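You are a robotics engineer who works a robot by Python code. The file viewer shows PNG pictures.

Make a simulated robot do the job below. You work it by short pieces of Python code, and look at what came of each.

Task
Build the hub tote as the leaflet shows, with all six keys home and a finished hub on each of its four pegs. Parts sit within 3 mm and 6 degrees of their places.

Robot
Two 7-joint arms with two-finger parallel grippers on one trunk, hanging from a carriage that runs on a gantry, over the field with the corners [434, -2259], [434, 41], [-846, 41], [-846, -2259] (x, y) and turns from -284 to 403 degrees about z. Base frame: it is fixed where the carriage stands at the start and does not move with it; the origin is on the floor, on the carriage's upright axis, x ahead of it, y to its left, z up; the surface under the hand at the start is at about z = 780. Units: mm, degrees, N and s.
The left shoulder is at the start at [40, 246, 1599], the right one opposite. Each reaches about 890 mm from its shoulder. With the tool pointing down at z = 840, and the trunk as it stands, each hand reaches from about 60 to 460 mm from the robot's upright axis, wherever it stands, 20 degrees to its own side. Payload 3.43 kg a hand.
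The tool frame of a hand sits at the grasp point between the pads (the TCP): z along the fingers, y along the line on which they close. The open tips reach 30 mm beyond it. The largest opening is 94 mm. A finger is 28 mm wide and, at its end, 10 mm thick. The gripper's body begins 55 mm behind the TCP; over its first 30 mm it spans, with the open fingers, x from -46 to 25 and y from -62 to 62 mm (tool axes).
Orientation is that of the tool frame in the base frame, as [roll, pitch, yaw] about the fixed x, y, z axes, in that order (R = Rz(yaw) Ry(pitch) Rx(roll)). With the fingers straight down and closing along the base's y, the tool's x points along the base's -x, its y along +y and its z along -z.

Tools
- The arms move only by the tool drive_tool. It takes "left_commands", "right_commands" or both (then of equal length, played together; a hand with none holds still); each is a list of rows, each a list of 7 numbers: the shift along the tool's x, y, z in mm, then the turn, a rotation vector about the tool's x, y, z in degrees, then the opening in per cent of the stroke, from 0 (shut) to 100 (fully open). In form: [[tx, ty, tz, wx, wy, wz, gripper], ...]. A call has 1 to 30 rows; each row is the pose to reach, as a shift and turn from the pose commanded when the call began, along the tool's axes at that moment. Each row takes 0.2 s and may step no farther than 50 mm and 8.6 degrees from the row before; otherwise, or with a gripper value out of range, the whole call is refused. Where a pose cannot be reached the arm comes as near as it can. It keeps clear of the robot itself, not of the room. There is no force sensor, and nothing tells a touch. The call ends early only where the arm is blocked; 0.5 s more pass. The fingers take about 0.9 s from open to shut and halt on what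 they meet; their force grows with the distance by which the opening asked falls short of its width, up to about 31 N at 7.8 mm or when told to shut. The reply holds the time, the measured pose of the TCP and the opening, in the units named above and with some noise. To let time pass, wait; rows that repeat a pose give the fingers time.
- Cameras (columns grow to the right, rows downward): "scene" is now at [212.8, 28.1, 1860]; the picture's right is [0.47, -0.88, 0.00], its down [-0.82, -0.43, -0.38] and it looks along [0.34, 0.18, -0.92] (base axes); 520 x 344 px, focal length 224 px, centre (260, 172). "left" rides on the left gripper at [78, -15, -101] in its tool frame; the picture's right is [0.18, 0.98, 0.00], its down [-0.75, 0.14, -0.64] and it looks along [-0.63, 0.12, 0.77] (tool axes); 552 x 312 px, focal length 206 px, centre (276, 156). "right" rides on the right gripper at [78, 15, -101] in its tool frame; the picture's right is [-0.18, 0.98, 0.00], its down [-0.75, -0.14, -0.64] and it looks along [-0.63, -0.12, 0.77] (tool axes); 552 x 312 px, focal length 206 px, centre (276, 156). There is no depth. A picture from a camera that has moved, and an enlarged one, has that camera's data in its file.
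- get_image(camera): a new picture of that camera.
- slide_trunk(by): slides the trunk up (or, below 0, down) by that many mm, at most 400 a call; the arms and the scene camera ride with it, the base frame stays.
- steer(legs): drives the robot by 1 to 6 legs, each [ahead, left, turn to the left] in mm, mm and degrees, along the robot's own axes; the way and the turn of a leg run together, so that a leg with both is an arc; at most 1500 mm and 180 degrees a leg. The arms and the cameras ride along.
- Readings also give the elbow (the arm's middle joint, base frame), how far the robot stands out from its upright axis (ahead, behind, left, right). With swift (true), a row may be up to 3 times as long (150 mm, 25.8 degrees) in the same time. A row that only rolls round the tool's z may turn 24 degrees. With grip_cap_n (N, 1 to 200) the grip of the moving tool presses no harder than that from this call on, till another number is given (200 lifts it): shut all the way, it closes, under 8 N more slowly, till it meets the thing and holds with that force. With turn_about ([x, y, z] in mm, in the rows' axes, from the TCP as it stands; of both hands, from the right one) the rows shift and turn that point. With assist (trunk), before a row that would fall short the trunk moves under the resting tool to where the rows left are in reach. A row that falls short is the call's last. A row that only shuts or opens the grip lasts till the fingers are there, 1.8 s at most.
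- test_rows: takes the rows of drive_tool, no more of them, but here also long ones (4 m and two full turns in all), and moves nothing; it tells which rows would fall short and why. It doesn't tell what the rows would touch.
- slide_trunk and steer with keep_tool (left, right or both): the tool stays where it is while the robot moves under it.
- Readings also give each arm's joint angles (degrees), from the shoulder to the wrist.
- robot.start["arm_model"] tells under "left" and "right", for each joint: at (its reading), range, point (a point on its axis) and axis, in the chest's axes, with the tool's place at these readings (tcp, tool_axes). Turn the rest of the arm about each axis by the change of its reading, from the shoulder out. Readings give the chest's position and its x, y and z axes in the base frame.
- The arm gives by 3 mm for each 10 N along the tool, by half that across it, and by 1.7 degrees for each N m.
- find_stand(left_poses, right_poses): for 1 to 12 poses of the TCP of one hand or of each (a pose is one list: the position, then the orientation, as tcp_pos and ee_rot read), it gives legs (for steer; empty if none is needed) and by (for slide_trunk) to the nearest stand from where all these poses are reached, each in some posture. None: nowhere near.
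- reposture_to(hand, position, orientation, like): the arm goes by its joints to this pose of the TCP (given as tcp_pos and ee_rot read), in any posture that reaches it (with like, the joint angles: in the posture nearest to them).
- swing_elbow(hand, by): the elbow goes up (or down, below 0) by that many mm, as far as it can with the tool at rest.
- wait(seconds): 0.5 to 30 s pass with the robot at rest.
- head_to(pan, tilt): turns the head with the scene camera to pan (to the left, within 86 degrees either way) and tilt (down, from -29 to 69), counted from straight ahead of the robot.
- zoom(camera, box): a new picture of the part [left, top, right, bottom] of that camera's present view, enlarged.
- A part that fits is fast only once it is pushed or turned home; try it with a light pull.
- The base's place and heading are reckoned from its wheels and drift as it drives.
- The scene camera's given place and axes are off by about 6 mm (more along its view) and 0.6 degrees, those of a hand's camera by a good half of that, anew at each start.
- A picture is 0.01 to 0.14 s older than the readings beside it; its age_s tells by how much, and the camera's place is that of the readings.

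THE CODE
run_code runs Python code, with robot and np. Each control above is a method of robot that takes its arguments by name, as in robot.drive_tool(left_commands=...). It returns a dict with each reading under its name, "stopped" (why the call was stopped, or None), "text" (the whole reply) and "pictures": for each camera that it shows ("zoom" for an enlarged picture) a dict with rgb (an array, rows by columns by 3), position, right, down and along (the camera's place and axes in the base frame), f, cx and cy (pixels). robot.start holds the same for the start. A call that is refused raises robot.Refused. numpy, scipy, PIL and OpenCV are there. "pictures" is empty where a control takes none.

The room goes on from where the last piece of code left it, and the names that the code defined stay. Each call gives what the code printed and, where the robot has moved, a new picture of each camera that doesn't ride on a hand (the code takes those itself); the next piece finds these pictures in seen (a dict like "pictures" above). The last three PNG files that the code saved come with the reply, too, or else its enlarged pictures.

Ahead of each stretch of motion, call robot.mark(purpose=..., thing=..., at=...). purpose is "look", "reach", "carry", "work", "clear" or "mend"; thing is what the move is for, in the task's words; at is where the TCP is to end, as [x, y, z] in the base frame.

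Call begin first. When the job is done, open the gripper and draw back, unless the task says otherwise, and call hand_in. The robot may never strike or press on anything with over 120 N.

Request:
begin()

```text
The code runs in /workdir/runs/start0.
t: 0.0
left_tcp_pos: [356.6, 349.6, 1099.4]
left_ee_rot: [180.0, 0.1, 180.0]
left_grip_width: 94.1
left_joint angles: [-9.8, -3.1, 17.6, 110.0, 0.5, -99.7, -18.3]
left_elbow: [12.9, 236.5, 1260.6]
right_tcp_pos: [462.7, -9.7, 1089.7]
right_ee_rot: [-179.9, -0.1, -180.0]
right_grip_width: 94.1
right_joint angles: [13.9, -7.7, -27.8, 78.8, -2.4, -94.7, 31.1]
right_elbow: [145.7, -182.1, 1282.7]
trunk travel left (down, up): [-752.0, 29.0]
robot x, y, heading: [2.5, 3.7, 0.2]
stands out: [516.0, 94.0, 411.0, 311.0]
chest position: [-0.7, 1.4, 1598.7]
chest axes: [[1.0, 0.0, 0.0], [0.0, 1.0, 0.0], [0.0, 0.0, 1.0]]
head pan, tilt: [28.0, 67.5]
at 0 s; pictures: scene
```

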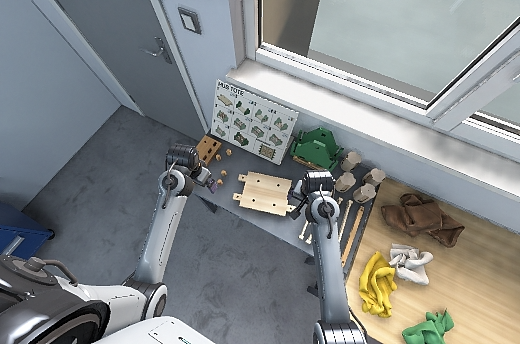

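```python
from PIL import Image
print(robot.start.keys())
def save(p,name):
    Image.fromarray(np.asarray(p['rgb']).astype(np.uint8)).save(name)
r=robot.zoom(camera='scene',box=[205,75,305,170]); p=r['pictures']['zoom']; print(p['rgb'].shape,{k:v for k,v in p.items() if k!='rgb'}); save(p,'a.png')
r=robot.zoom(camera='scene',box=[180,110,390,270]); p=r['pictures']['zoom']; save(p,'b.png')
print(r['text'])
print(robot.start['arm_model'])
```

```text
dict_keys(['stopped', 'text', 't', 'left_tcp_pos', 'left_ee_rot', 'left_grip_width', 'left_joint angles', 'left_elbow', 'right_tcp_pos', 'right_ee_rot', 'right_grip_width', 'right_joint angles', 'right_elbow', 'trunk travel left (down, up)', 'robot x, y, heading', 'stands out', 'chest position', 'chest axes', 'head pan, tilt', 'pictures', 'arm_model'])
(344, 520, 3) {'position': array([ 212.8,   28.1, 1860. ]), 'right': array([ 0.4692, -0.8831,  0.    ]), 'down': array([-0.8157, -0.4334, -0.383 ]), 'along': array([ 0.3383,  0.1797, -0.9237]), 'f': 810.1, 'cx': 278.1, 'cy': 351.2, 'age_s': 0.036}
2.15 times; it has an f, cx and cy of its own
{'left': {'at': [-9.78, -3.05, 17.62, 109.95, 0.48, -99.71, -18.35], 'range': [[-66.0, 170.0], [-23.0, 147.0], [-147.0, 147.0], [2.0, 144.0], [-84.0, 84.0], [-115.0, 115.0], [-172.0, 172.0]], 'point': [[40.0, 173.2, 0.0], [40.0, 246.2, 0.0], [22.8, 240.8, -100.0], [11.8, 237.6, -338.9], [282.4, 324.8, -322.0], [355.5, 349.1, -308.8], [355.5, 349.1, -363.8]], 'axis': [[0.0, -1.0, 0.0], [0.9855, 0.0, -0.1699], [0.1696, 0.0532, 0.9841], [0.3069, -0.9517, -0.0014], [-0.1601, -0.0531, 0.9857], [0.3148, -0.9492, 0.0], [0.0, 0.0, 1.0]], 'slides': [False, False, False, False, False, False, False], 'tcp': [355.5, 349.1, -498.8], 'tool_axes': [[-1.0, 0.0, 0.0], [0.0, 1.0, 0.0], [0.0, 0.0, -1.0]]},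 'right': {'at': [13.89, -7.71, -27.79, 78.85, -2.35, -94.7, 31.1], 'range': [[-66.0, 170.0], [-23.0, 147.0], [-147.0, 147.0], [2.0, 144.0], [-84.0, 84.0], [-115.0, 115.0], [-172.0, 172.0]], 'point': [[40.0, -173.2, 0.0], [40.0, -246.2, 0.0], [64.2, -232.5, -97.8], [147.0, -186.3, -317.4], [396.5, -49.3, -325.3], [463.2, -9.1, -318.9], [463.2, -9.1, -373.9]], 'axis': [[0.0, -1.0, 0.0], [-0.9708, 0.0, -0.2401], [0.2379, 0.1342, -0.962], [0.481, -0.8767, -0.0034], [0.0702, 0.0424, -0.9966], [0.5165, -0.8563, 0.0], [0.0001, 0.0001, -1.0]], 'slides': [False, False, False, False, False, False, False], 'tcp': [463.2, -9.1, -508.9], 'tool_axes': [[-1.0, 0.0001, -0.0001], [0.0001, 1.0, 0.0001], [0.0001, 0.0001, -1.0]]}}
at 0 s; pictures: a.png, b.png
```

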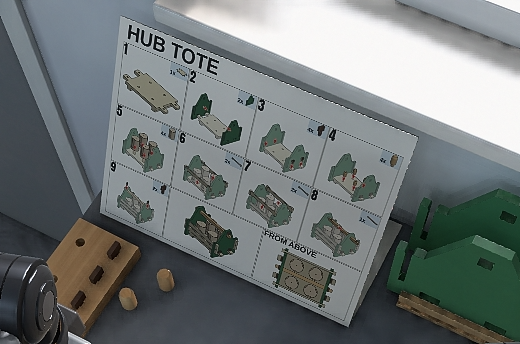

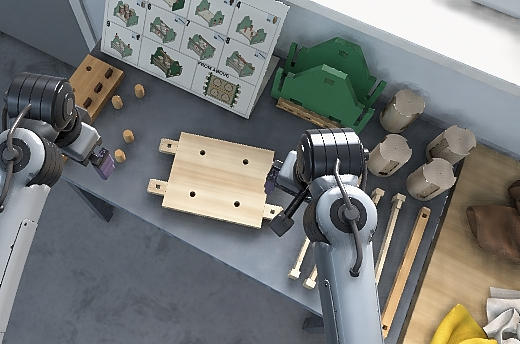

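```python
import cv2
def zoom(cam,box,name=None,scale=2):
    r=robot.zoom(camera=cam,box=[int(b) for b in box]); p=r['pictures']['zoom']
    if name:
        im=Image.fromarray(np.asarray(p['rgb']).astype(np.uint8))
        im=im.resize((im.width*scale,im.height*scale),Image.LANCZOS); im.save(name)
    return p
p=zoom('scene',[212,82,262,118],'a.png'); print(p['f'],p['rgb'].shape)
p=zoom('scene',[250,96,300,132],'b.png')
p=zoom('scene',[208,105,258,141],'c.png')
```

```text
2137.7 (344, 520, 3)
at 0 s; pictures: a.png, b.png, c.png
```

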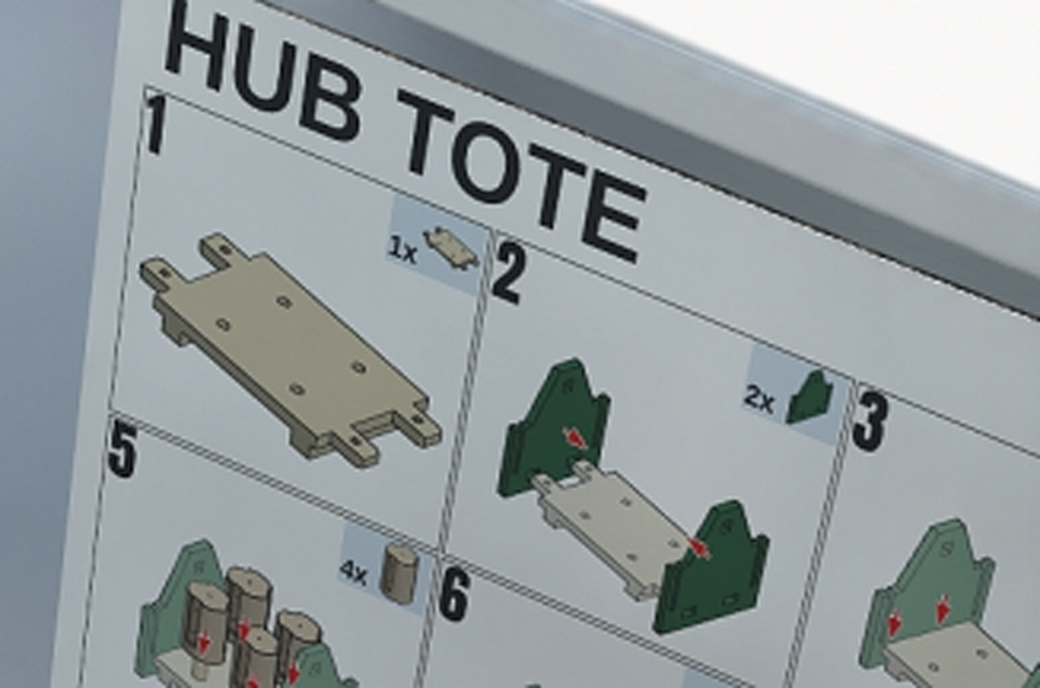

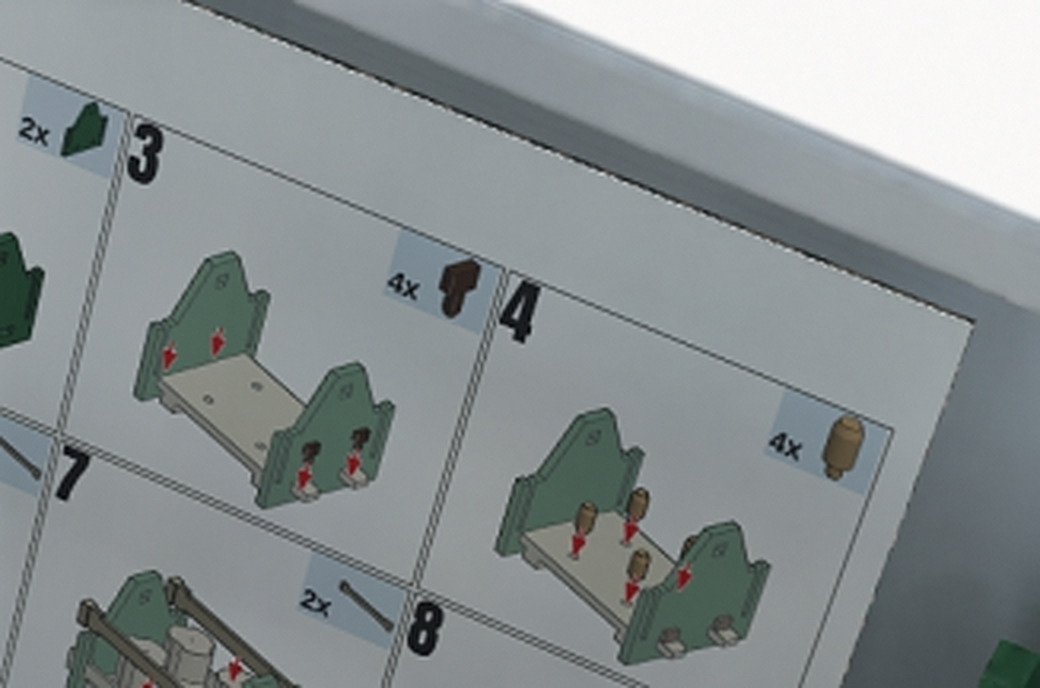

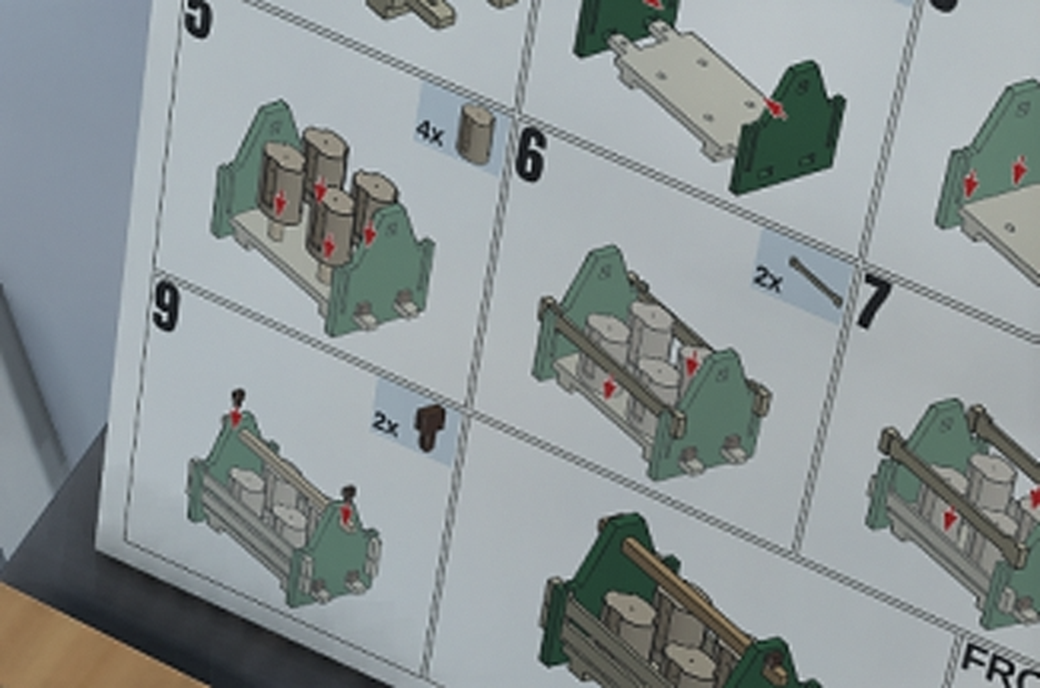

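```python
p=zoom('scene',[245,112,295,148],'a.png')
p=zoom('scene',[222,122,262,152],'b.png')
p=zoom('scene',[248,134,288,164],'c.png')
```

```text
at 0 s; pictures: a.png, b.png, c.png
```

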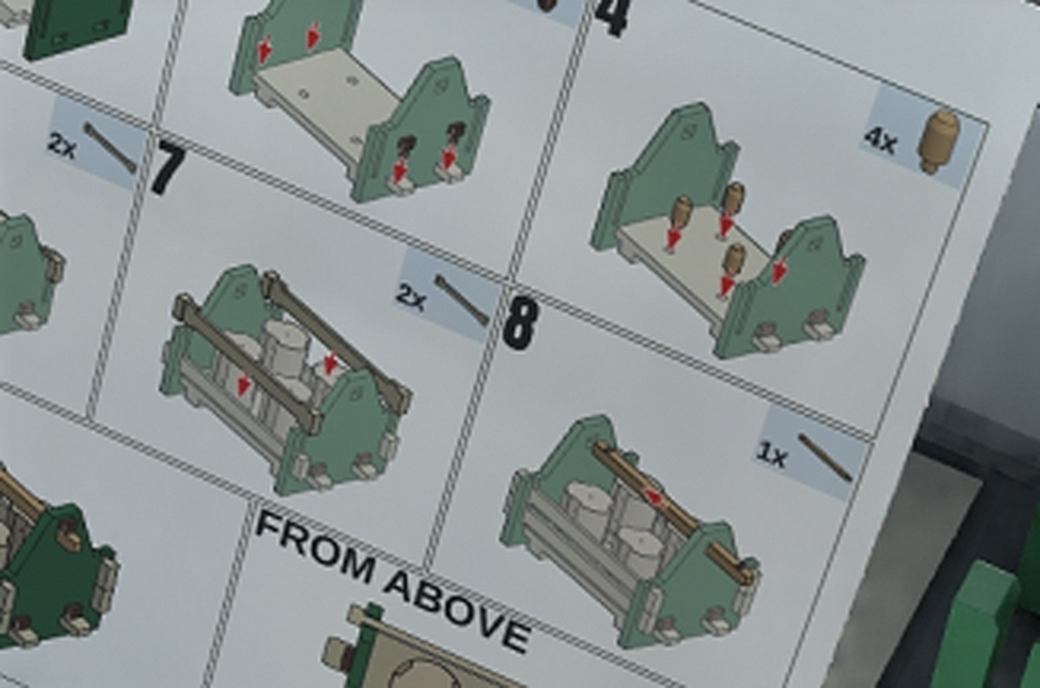

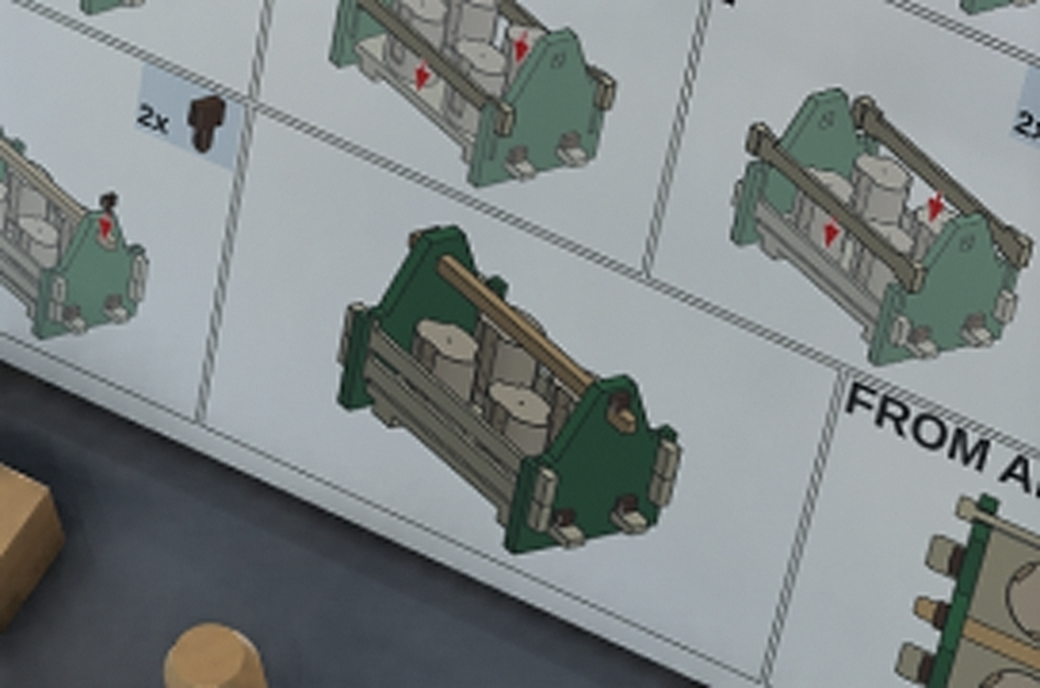

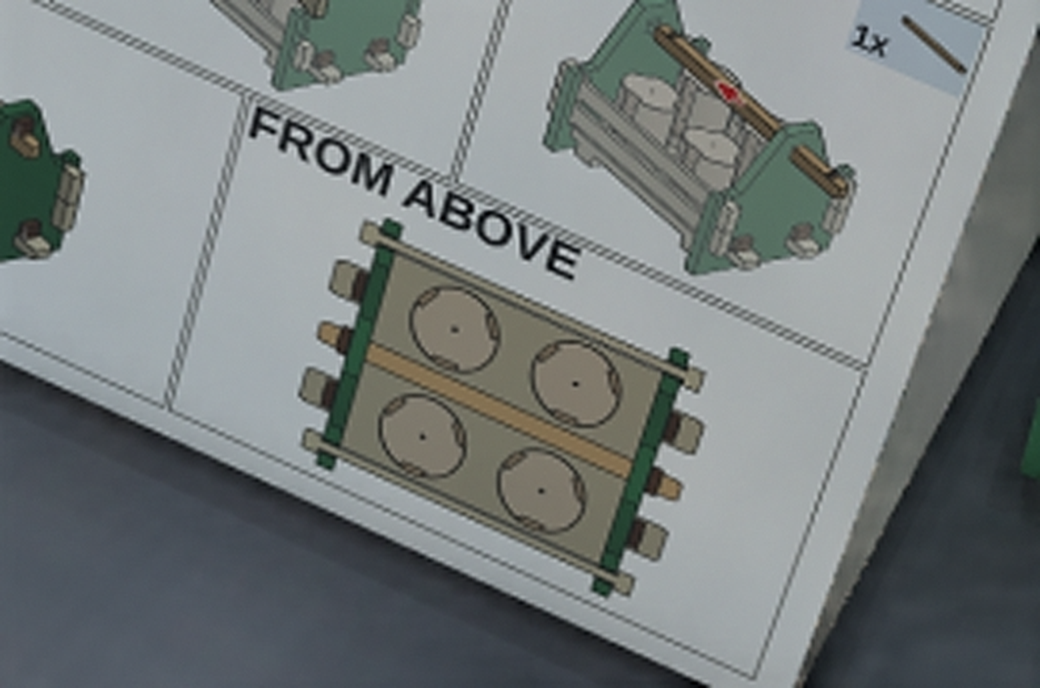

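```python
p=zoom('scene',[185,130,255,195],'a.png')
p=zoom('scene',[280,115,390,200],'b.png')
p=zoom('scene',[285,175,395,275],'c.png')
```

```text
at 0 s; pictures: a.png, b.png, c.png
```

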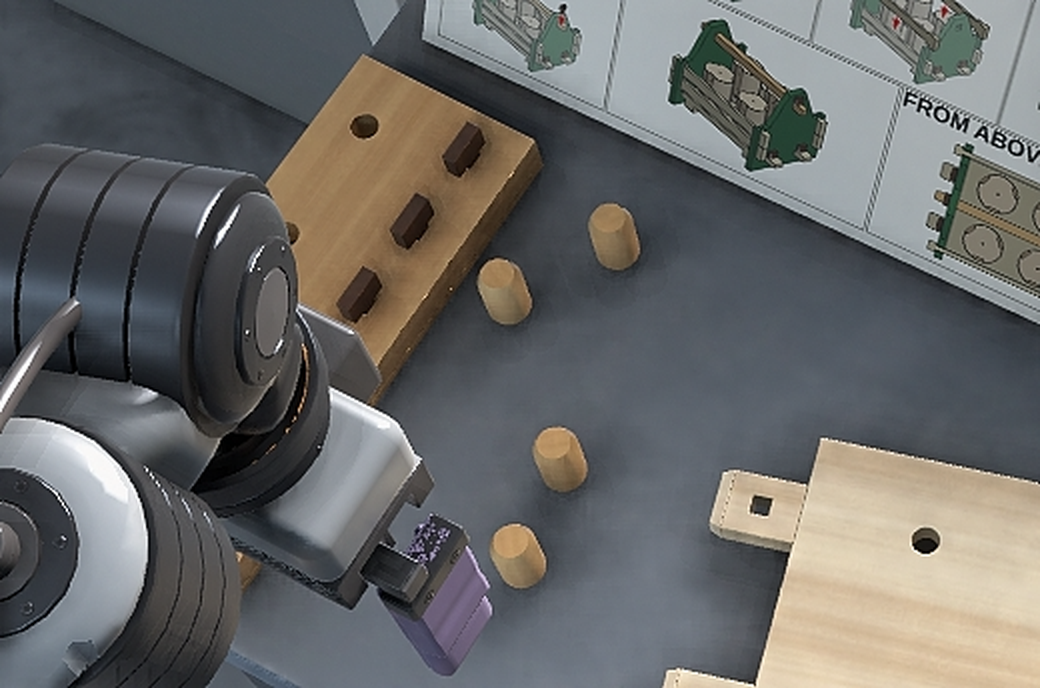

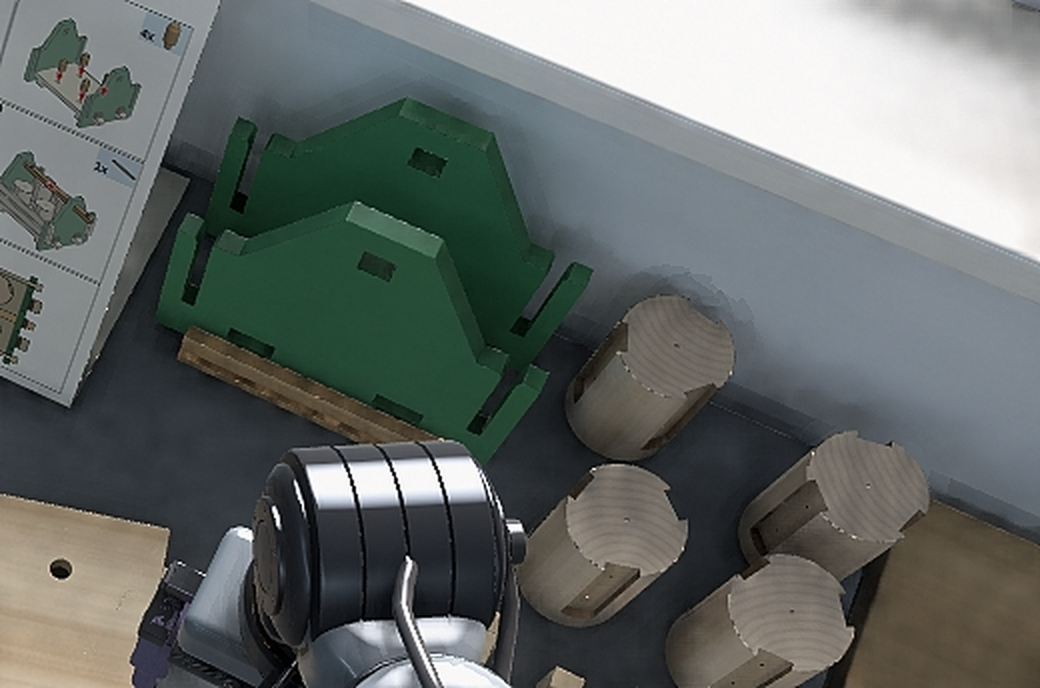

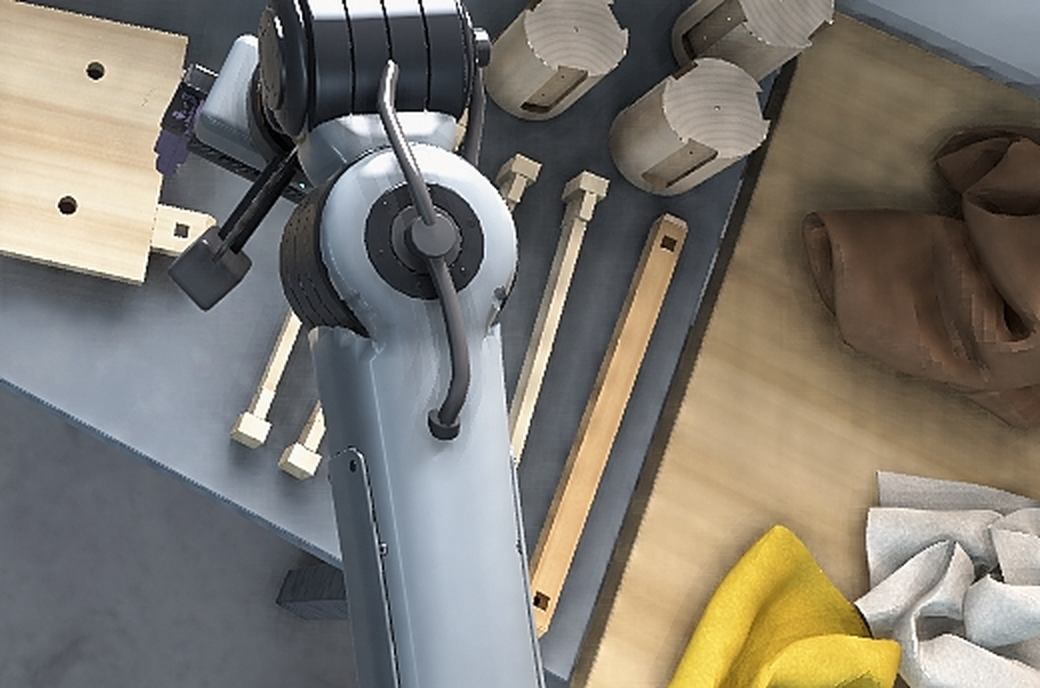

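```python
def img(cam,name=None,scale=2):
    r=robot.get_image(camera=cam); p=r['pictures'][cam]
    if name:
        im=Image.fromarray(np.asarray(p['rgb']).astype(np.uint8))
        im=im.resize((im.width*scale,im.height*scale),Image.LANCZOS); im.save(name)
    return p
L0=img('left','a.png'); R0=img('right','b.png'); S0=img('scene','c.png')
for p in (L0,R0,S0): print({k:v for k,v in p.items() if k!='rgb'})
```

```text
{'position': array([ 278.8,  334.1, 1201.8]), 'right': array([-0.1851,  0.9827, -0.    ]), 'down': array([0.7534, 0.1418, 0.6421]), 'along': array([ 0.631 ,  0.1188, -0.7666]), 'f': 205.8, 'cx': 276.0, 'cy': 156.0, 'age_s': 0.039}
{'position': array([ 385.4,    5.1, 1190.4]), 'right': array([0.1846, 0.9828, 0.0017]), 'down': array([ 0.7533, -0.1425,  0.6419]), 'along': array([ 0.6312, -0.1172, -0.7668]), 'f': 205.8, 'cx': 276.0, 'cy': 156.0, 'age_s': 0.054}
{'position': array([ 212.8,   28.1, 1860. ]), 'right': array([ 0.4692, -0.8831,  0.    ]), 'down': array([-0.8157, -0.4334, -0.383 ]), 'along': array([ 0.3383,  0.1797, -0.9237]), 'f': 223.7, 'cx': 260.0, 'cy': 172.0, 'age_s': 0.036}
at 0 s; pictures: a.png, b.png, c.png
```

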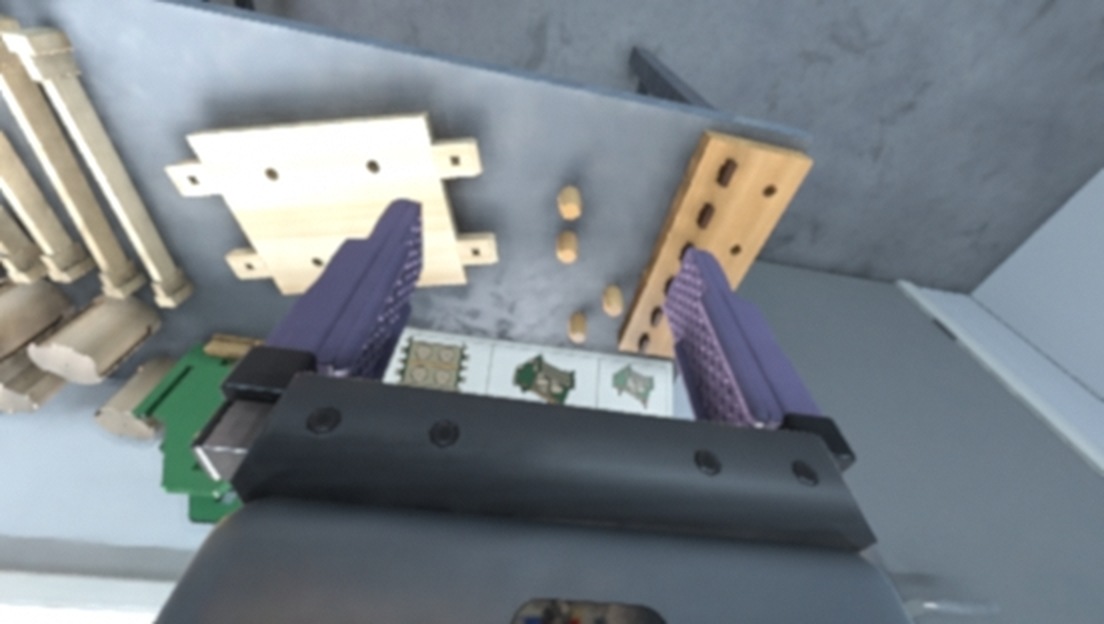

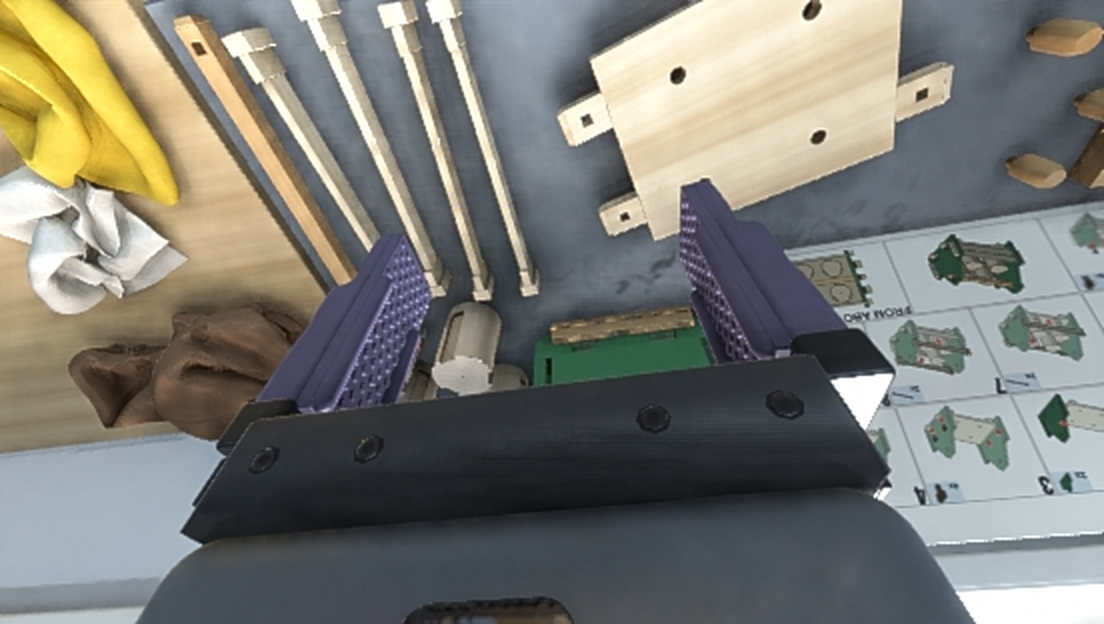

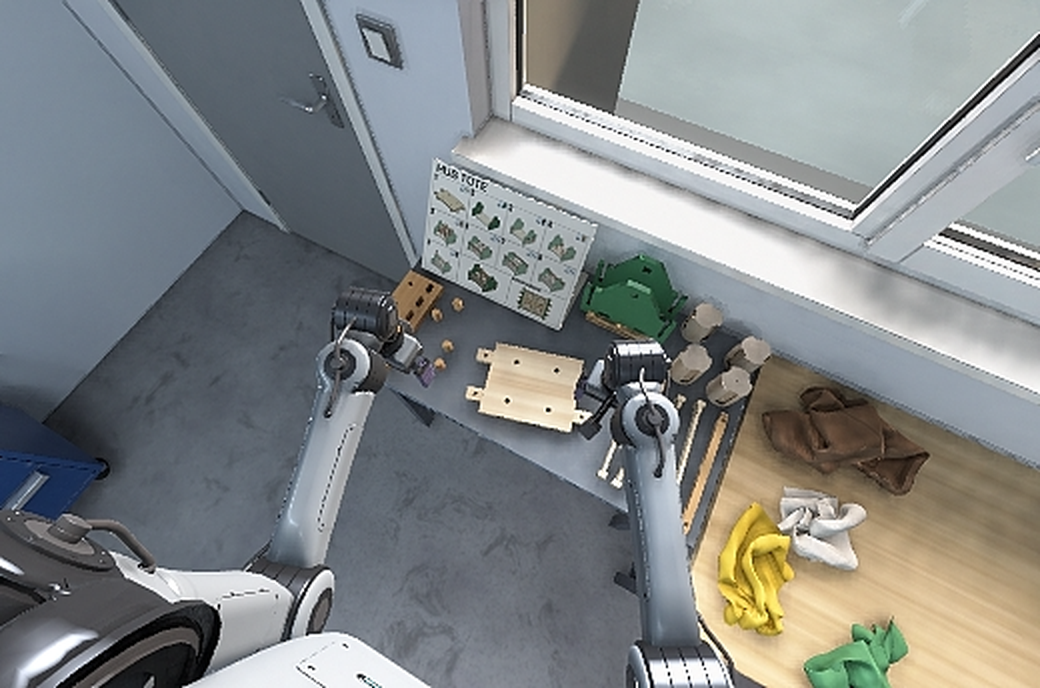

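```python
pa=zoom('left',[260,80,350,180],'a.png')
pb=zoom('right',[470,0,552,110],'b.png')
pc=zoom('left',[300,55,420,185],'c.png')
for p in (pa,pb,pc): print({k:v for k,v in p.items() if k!='rgb'},p['rgb'].shape)
```

```text
{'position': array([ 278.8,  334.1, 1201.8]), 'right': array([-0.1851,  0.9827, -0.    ]), 'down': array([0.7534, 0.1418, 0.6421]), 'along': array([ 0.631 ,  0.1188, -0.7666]), 'f': 642.0, 'cx': 185.5, 'cy': 237.1, 'age_s': 0.039} (312, 552, 3)
{'position': array([ 385.4,    5.1, 1190.4]), 'right': array([0.1846, 0.9828, 0.0017]), 'down': array([ 0.7533, -0.1425,  0.6419]), 'along': array([ 0.6312, -0.1172, -0.7668]), 'f': 583.7, 'cx': -230.8, 'cy': 442.5, 'age_s': 0.054} (312, 552, 3)
{'position': array([ 278.8,  334.1, 1201.8]), 'right': array([-0.1851,  0.9827, -0.    ]), 'down': array([0.7534, 0.1418, 0.6421]), 'along': array([ 0.631 ,  0.1188, -0.7666]), 'f': 493.9, 'cx': 74.4, 'cy': 242.4, 'age_s': 0.039} (312, 552, 3)
at 0 s; pictures: a.png, b.png, c.png
```

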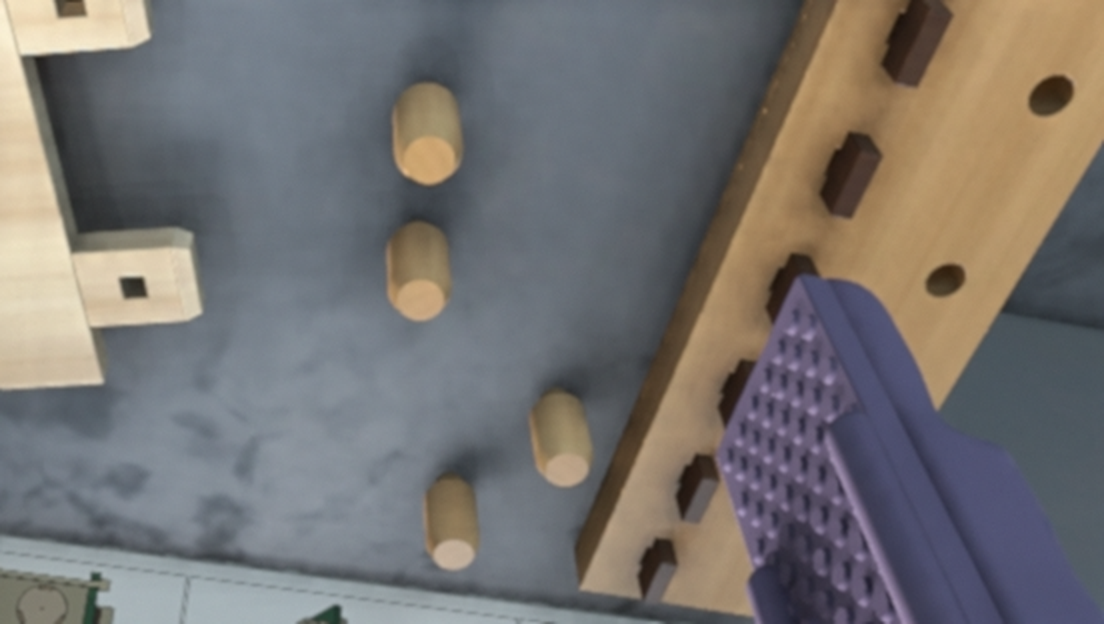

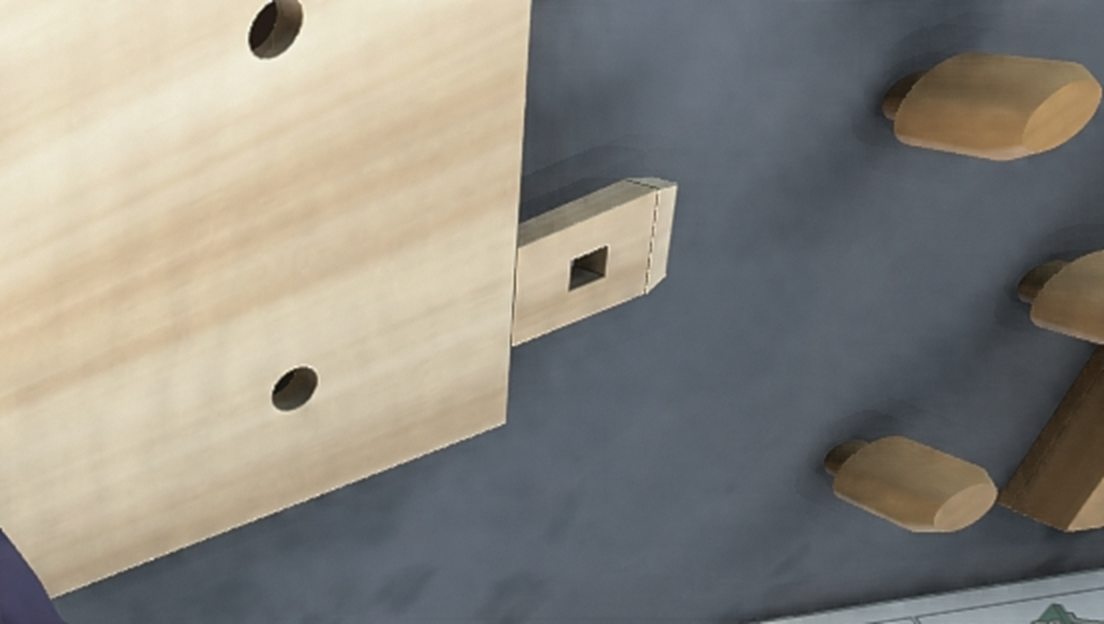

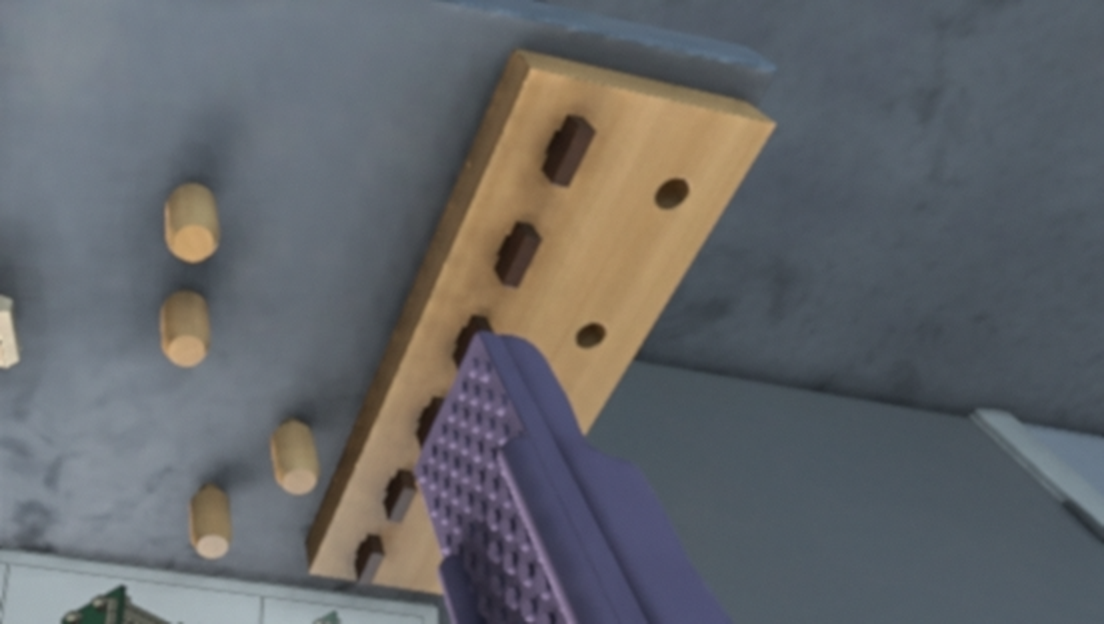

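```python
import pickle, os
from scipy.spatial.transform import Rotation as Rot
def ray(p,u,v):
    d=np.array(p['along'])+np.array(p['right'])*(u-p['cx'])/p['f']+np.array(p['down'])*(v-p['cy'])/p['f']
    return np.array(p['position'],float),d/np.linalg.norm(d)
def onz(p,u,v,z):
    o,d=ray(p,u,v); return o+d*(z-o[2])/d[2]
def proj(p,X):
    X=np.asarray(X,float)-np.array(p['position']); zz=X@np.array(p['along'])
    return np.stack([p['cx']+p['f']*(X@np.array(p['right']))/zz,p['cy']+p['f']*(X@np.array(p['down']))/zz],-1)
def tri(obs):
    A=np.zeros((3,3));b=np.zeros(3);rs=[]
    for p,u,v in obs:
        o,d=ray(p,u,v);M=np.eye(3)-np.outer(d,d);A+=M;b+=M@o;rs.append((o,M))
    X=np.linalg.solve(A,b)
    return X,[round(float(np.linalg.norm(M@(X-o))),1) for o,M in rs]
def tiles(cam,box,nx,ny):
    l,t,r,b=box; out=[]
    for i in range(nx):
        for j in range(ny):
            out.append(zoom(cam,[l+(r-l)*i/nx,t+(b-t)*j/ny,l+(r-l)*(i+1)/nx+1 if i<nx-1 else r,t+(b-t)*(j+1)/ny+1 if j<ny-1 else b]))
    return out
def ortho(ps,z,xr,yr,res=1.0,name=None,grid=50):
    # picture: up=+x, left=+y
    xs=np.arange(xr[1],xr[0],-res); ys=np.arange(yr[1],yr[0],-res)
    Y,X=np.meshgrid(ys,xs); P=np.stack([X,Y,np.full_like(X,z)],-1)
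    out=np.zeros(X.shape+(3,),np.uint8)
    for p in ps:
        uv=proj(p,P).astype(np.float32); h,w=p['rgb'].shape[:2]
        m=(uv[...,0]>=0.5)&(uv[...,0]<w-0.5)&(uv[...,1]>=0.5)&(uv[...,1]<h-0.5)&(((P-p['position'])@p['along'])>0)
        o=cv2.remap(np.asarray(p['rgb']).astype(np.uint8),uv[...,0]-0.5,uv[...,1]-0.5,cv2.INTER_CUBIC)
        out[m]=o[m]
    if grid:
        for gx in np.arange(np.ceil(xr[0]/grid)*grid,xr[1],grid):
            r=int(round((xr[1]-gx)/res)); 
            if 0<=r<out.shape[0]:
                out[r,::3]=(255,0,0); cv2.putText(out,str(int(gx)),(2,r-2),0,0.4,(255,255,0),1)
        for gy in np.arange(np.ceil(yr[0]/grid)*grid,yr[1],grid):
            c=int(round((yr[1]-gy)/res))
            if 0<=c<out.shape[1]:
                out[::3,c]=(255,0,0); cv2.putText(out,str(int(gy)),(c+2,12),0,0.4,(255,255,0),1)
    if name: Image.fromarray(out).save(name)
    return out
ST0=tiles('scene',[170,110,410,290],4,4)
LT0=tiles('left',[0,0,552,312],4,4)
RT0=tiles('right',[0,0,552,312],4,4)
ortho(ST0,780,(250,850),(-450,650),1.0,'a.png')
ortho(LT0,780,(250,850),(-450,650),1.0,'b.png')
ortho(RT0,780,(250,850),(-450,650),1.0,'c.png')
```

```text
at 0 s; pictures: a.png, b.png, c.png
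```

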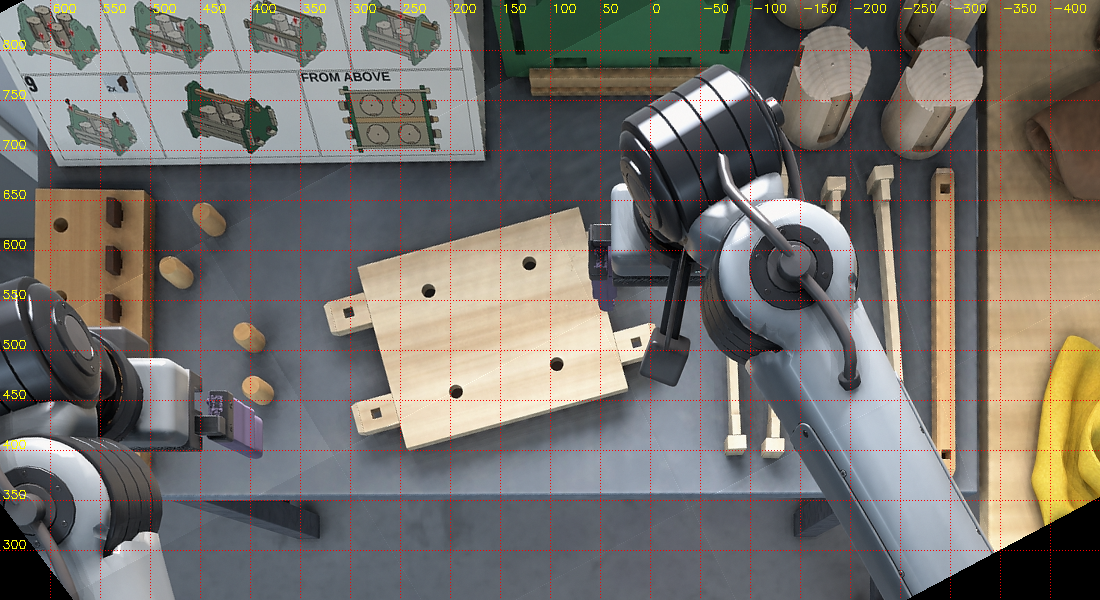

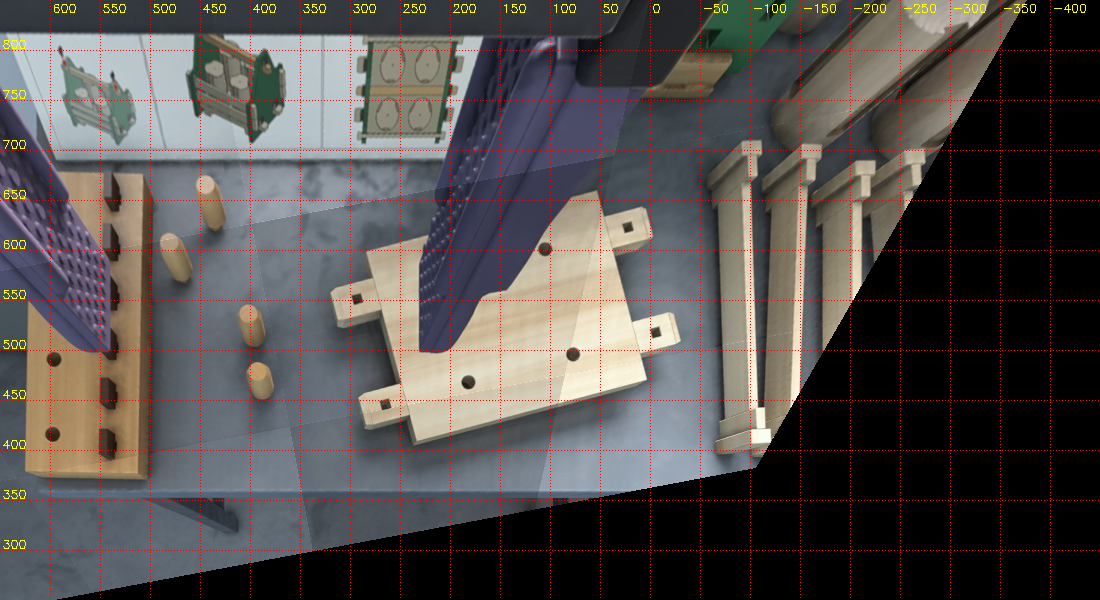

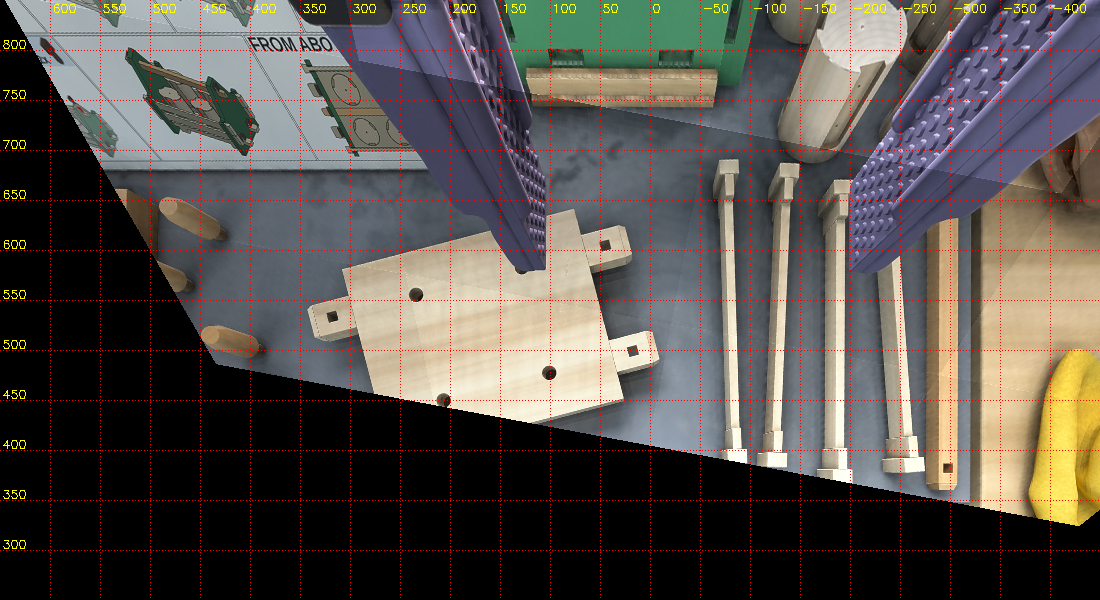

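```python
def show(p,name,scale=2,pts=None,lines=None,crop=None):
    a=np.asarray(p['rgb']).astype(np.uint8)
    a=cv2.resize(a,None,fx=scale,fy=scale,interpolation=cv2.INTER_CUBIC)
    a=np.ascontiguousarray(a)
    if lines is not None:
        for Lx in lines:
            Lx=np.asarray(Lx,float)
            if (((Lx-p['position'])@p['along'])<5).any(): continue
            uv=proj(p,Lx)*scale-0.5
            cv2.polylines(a,[np.round(uv*16).astype(np.int32)],False,(255,0,0),1,cv2.LINE_AA,4)
    if pts is not None:
        for X in pts:
            uv=proj(p,X)*scale-0.5
            cv2.drawMarker(a,(int(round(uv[0])),int(round(uv[1]))),(0,255,255),cv2.MARKER_CROSS,9,1)
    if crop: a=a[crop[1]:crop[3],crop[0]:crop[2]]
    Image.fromarray(a).save(name)
W1=zoom('scene',[286,122,350,176],'a.png')
W2=zoom('right',[255,140,365,200],'b.png')
W3=zoom('left',[50,150,160,270],'c.png')
```

```text
at 0 s; pictures: a.png, b.png, c.png
```

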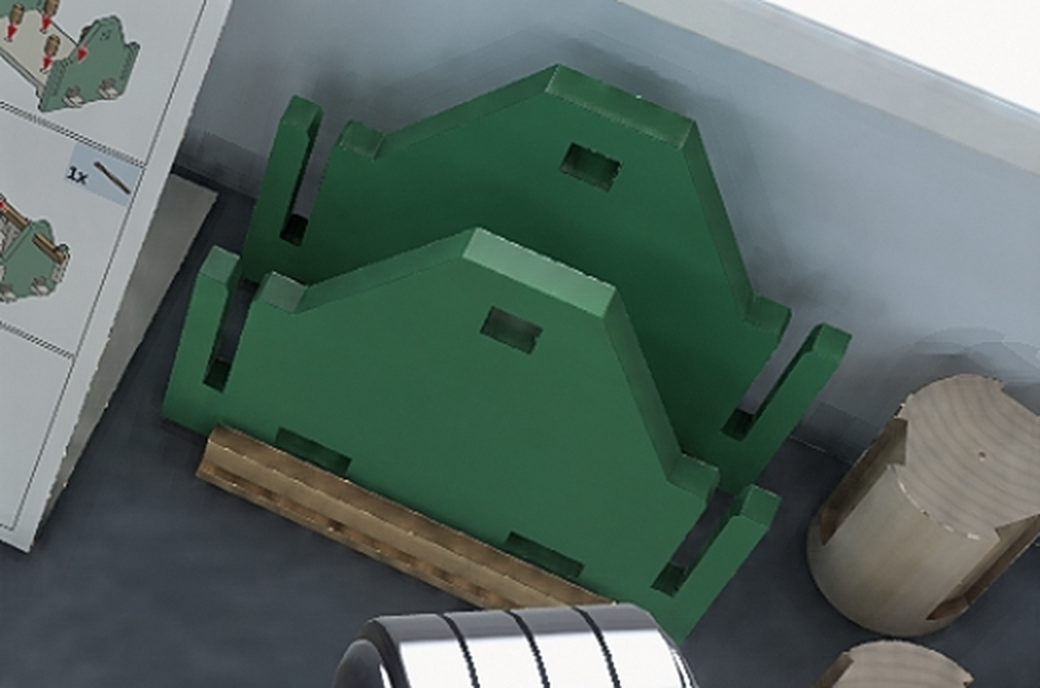

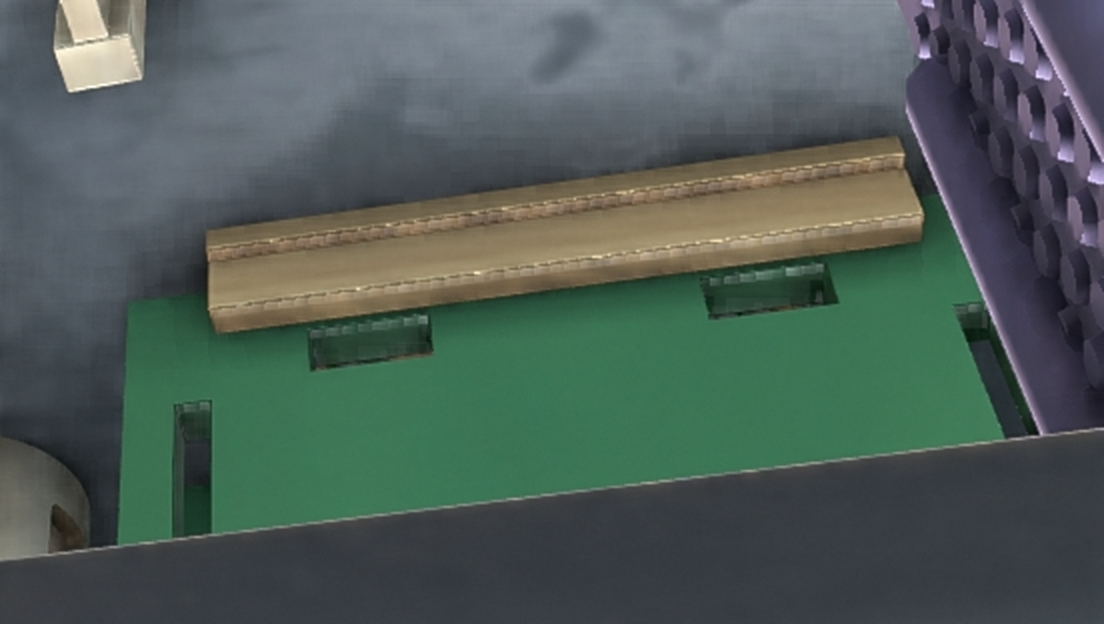

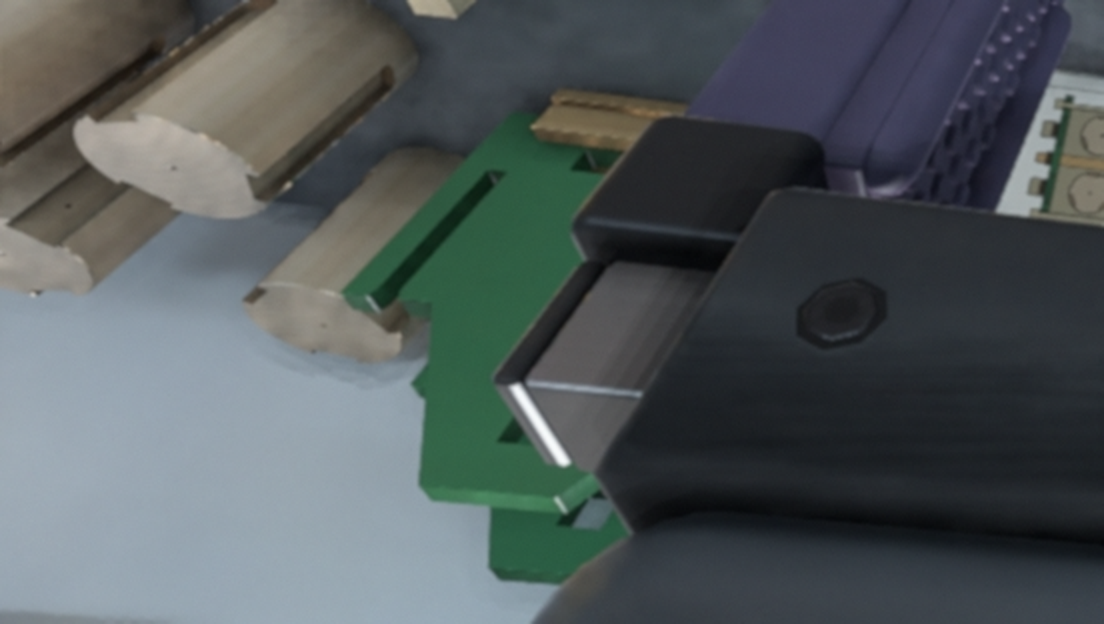

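```python
from scipy import ndimage as ndi
def blob(ps,z,x,y,half=14,res=0.2,frac=0.65):
    o=ortho(ps,z,(x-half,x+half),(y-half,y+half),res,grid=0).astype(float).mean(2)
    bg=np.median(np.r_[o[0],o[-1],o[:,0],o[:,-1]]); lo=np.percentile(o,2)
    m=o<lo+(bg-lo)*frac
    lab,n=ndi.label(m); c=np.array(o.shape)/2
    best=min(range(1,n+1),key=lambda i:(np.linalg.norm(np.array(ndi.center_of_mass(lab==i))-c) if (lab==i).sum()>300 else 1e9))
    mm=ndi.binary_fill_holes(lab==best); r,cc=ndi.center_of_mass(mm)
    return np.array([x+half-r*res,y+half-cc*res,z]),mm.sum()*res*res
def triP(obs):
    A=np.zeros((3,3));b=np.zeros(3);rs=[]
    for o,P in obs:
        o=np.array(o,float);d=np.array(P)-o;d/=np.linalg.norm(d);M=np.eye(3)-np.outer(d,d);A+=M;b+=M@o;rs.append((o,M))
    X=np.linalg.solve(A,b)
    return X,[round(float(np.linalg.norm(M@(X-o))),1) for o,M in rs]
feat={'h1':{'S':(559,222),'R':(555,234)},
'h2':{'S':(586,121),'L':(601,105)},
'h3':{'S':(458,194),'L':(468,182)},
'h4':{'S':(486,93),'L':(496,77),'R':(478,101)},
'q1':{'S':(537,301),'L':(551,293),'R':(533,318)},
'q2':{'L':(622,22),'R':(605,45)},
'q3':{'S':(436,274),'L':(445,265)},
'q4':{'S':(507,14),'L':(518,-6),'R':(499,17)}}
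TS={'S':ST0,'L':LT0,'R':RT0}
FO={}
for k,f in feat.items():
    obs=[]
    for c,(x,y) in f.items():
        P,a=blob(TS[c],780,x,y,half=11); obs.append((TS[c][0]['position'],P)); FO[k,c]=P
    X,r=triP(obs); print(k,X.round(1),r,list(f),round(a))
```

```text
h1 [546.4 217.1 810.4] [3.3, 3.3] ['S', 'R'] 160
h2 [578.9 119.6 807.3] [1.4, 1.4] ['S', 'L'] 154
h3 [454.4 191.2 806.6] [1.7, 1.7] ['S', 'L'] 154
h4 [476.8  94.1 809.5] [2.9, 4.1, 5.7] ['S', 'L', 'R'] 161
q1 [526.9 294.9 812.3] [2.0, 3.5, 4.4] ['S', 'L', 'R'] 103
q2 [594.6  43.9 808.5] [4.4, 4.4] ['L', 'R'] 101
q3 [433.2 268.9 807.7] [1.9, 1.9] ['S', 'L'] 98
q4 [498.2  16.3 807.5] [2.9, 4.0, 6.1] ['S', 'L', 'R'] 103
at 0 s; pictures: none, as the robot has not moved
```

```python
r=robot.get_image(camera='left'); print(r.keys(), r['text'])
r=robot.test_rows(left_commands=[[0,0,10,0,0,0,100]]); print(r.keys(), r['text'])
a=zoom('right',[100,0,280,100],'a.png')
b=zoom('right',[185,100,295,175],'b.png')
c=zoom('left',[0,0,130,165],'c.png')
```

```text
dict_keys(['stopped', 'text', 'taken', 'pictures']) taken
dict_keys(['stopped', 'text', 'every row is in reach', 'pictures']) every row is in reach
at 0 s; pictures: scene, a.png, b.png, c.png
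```

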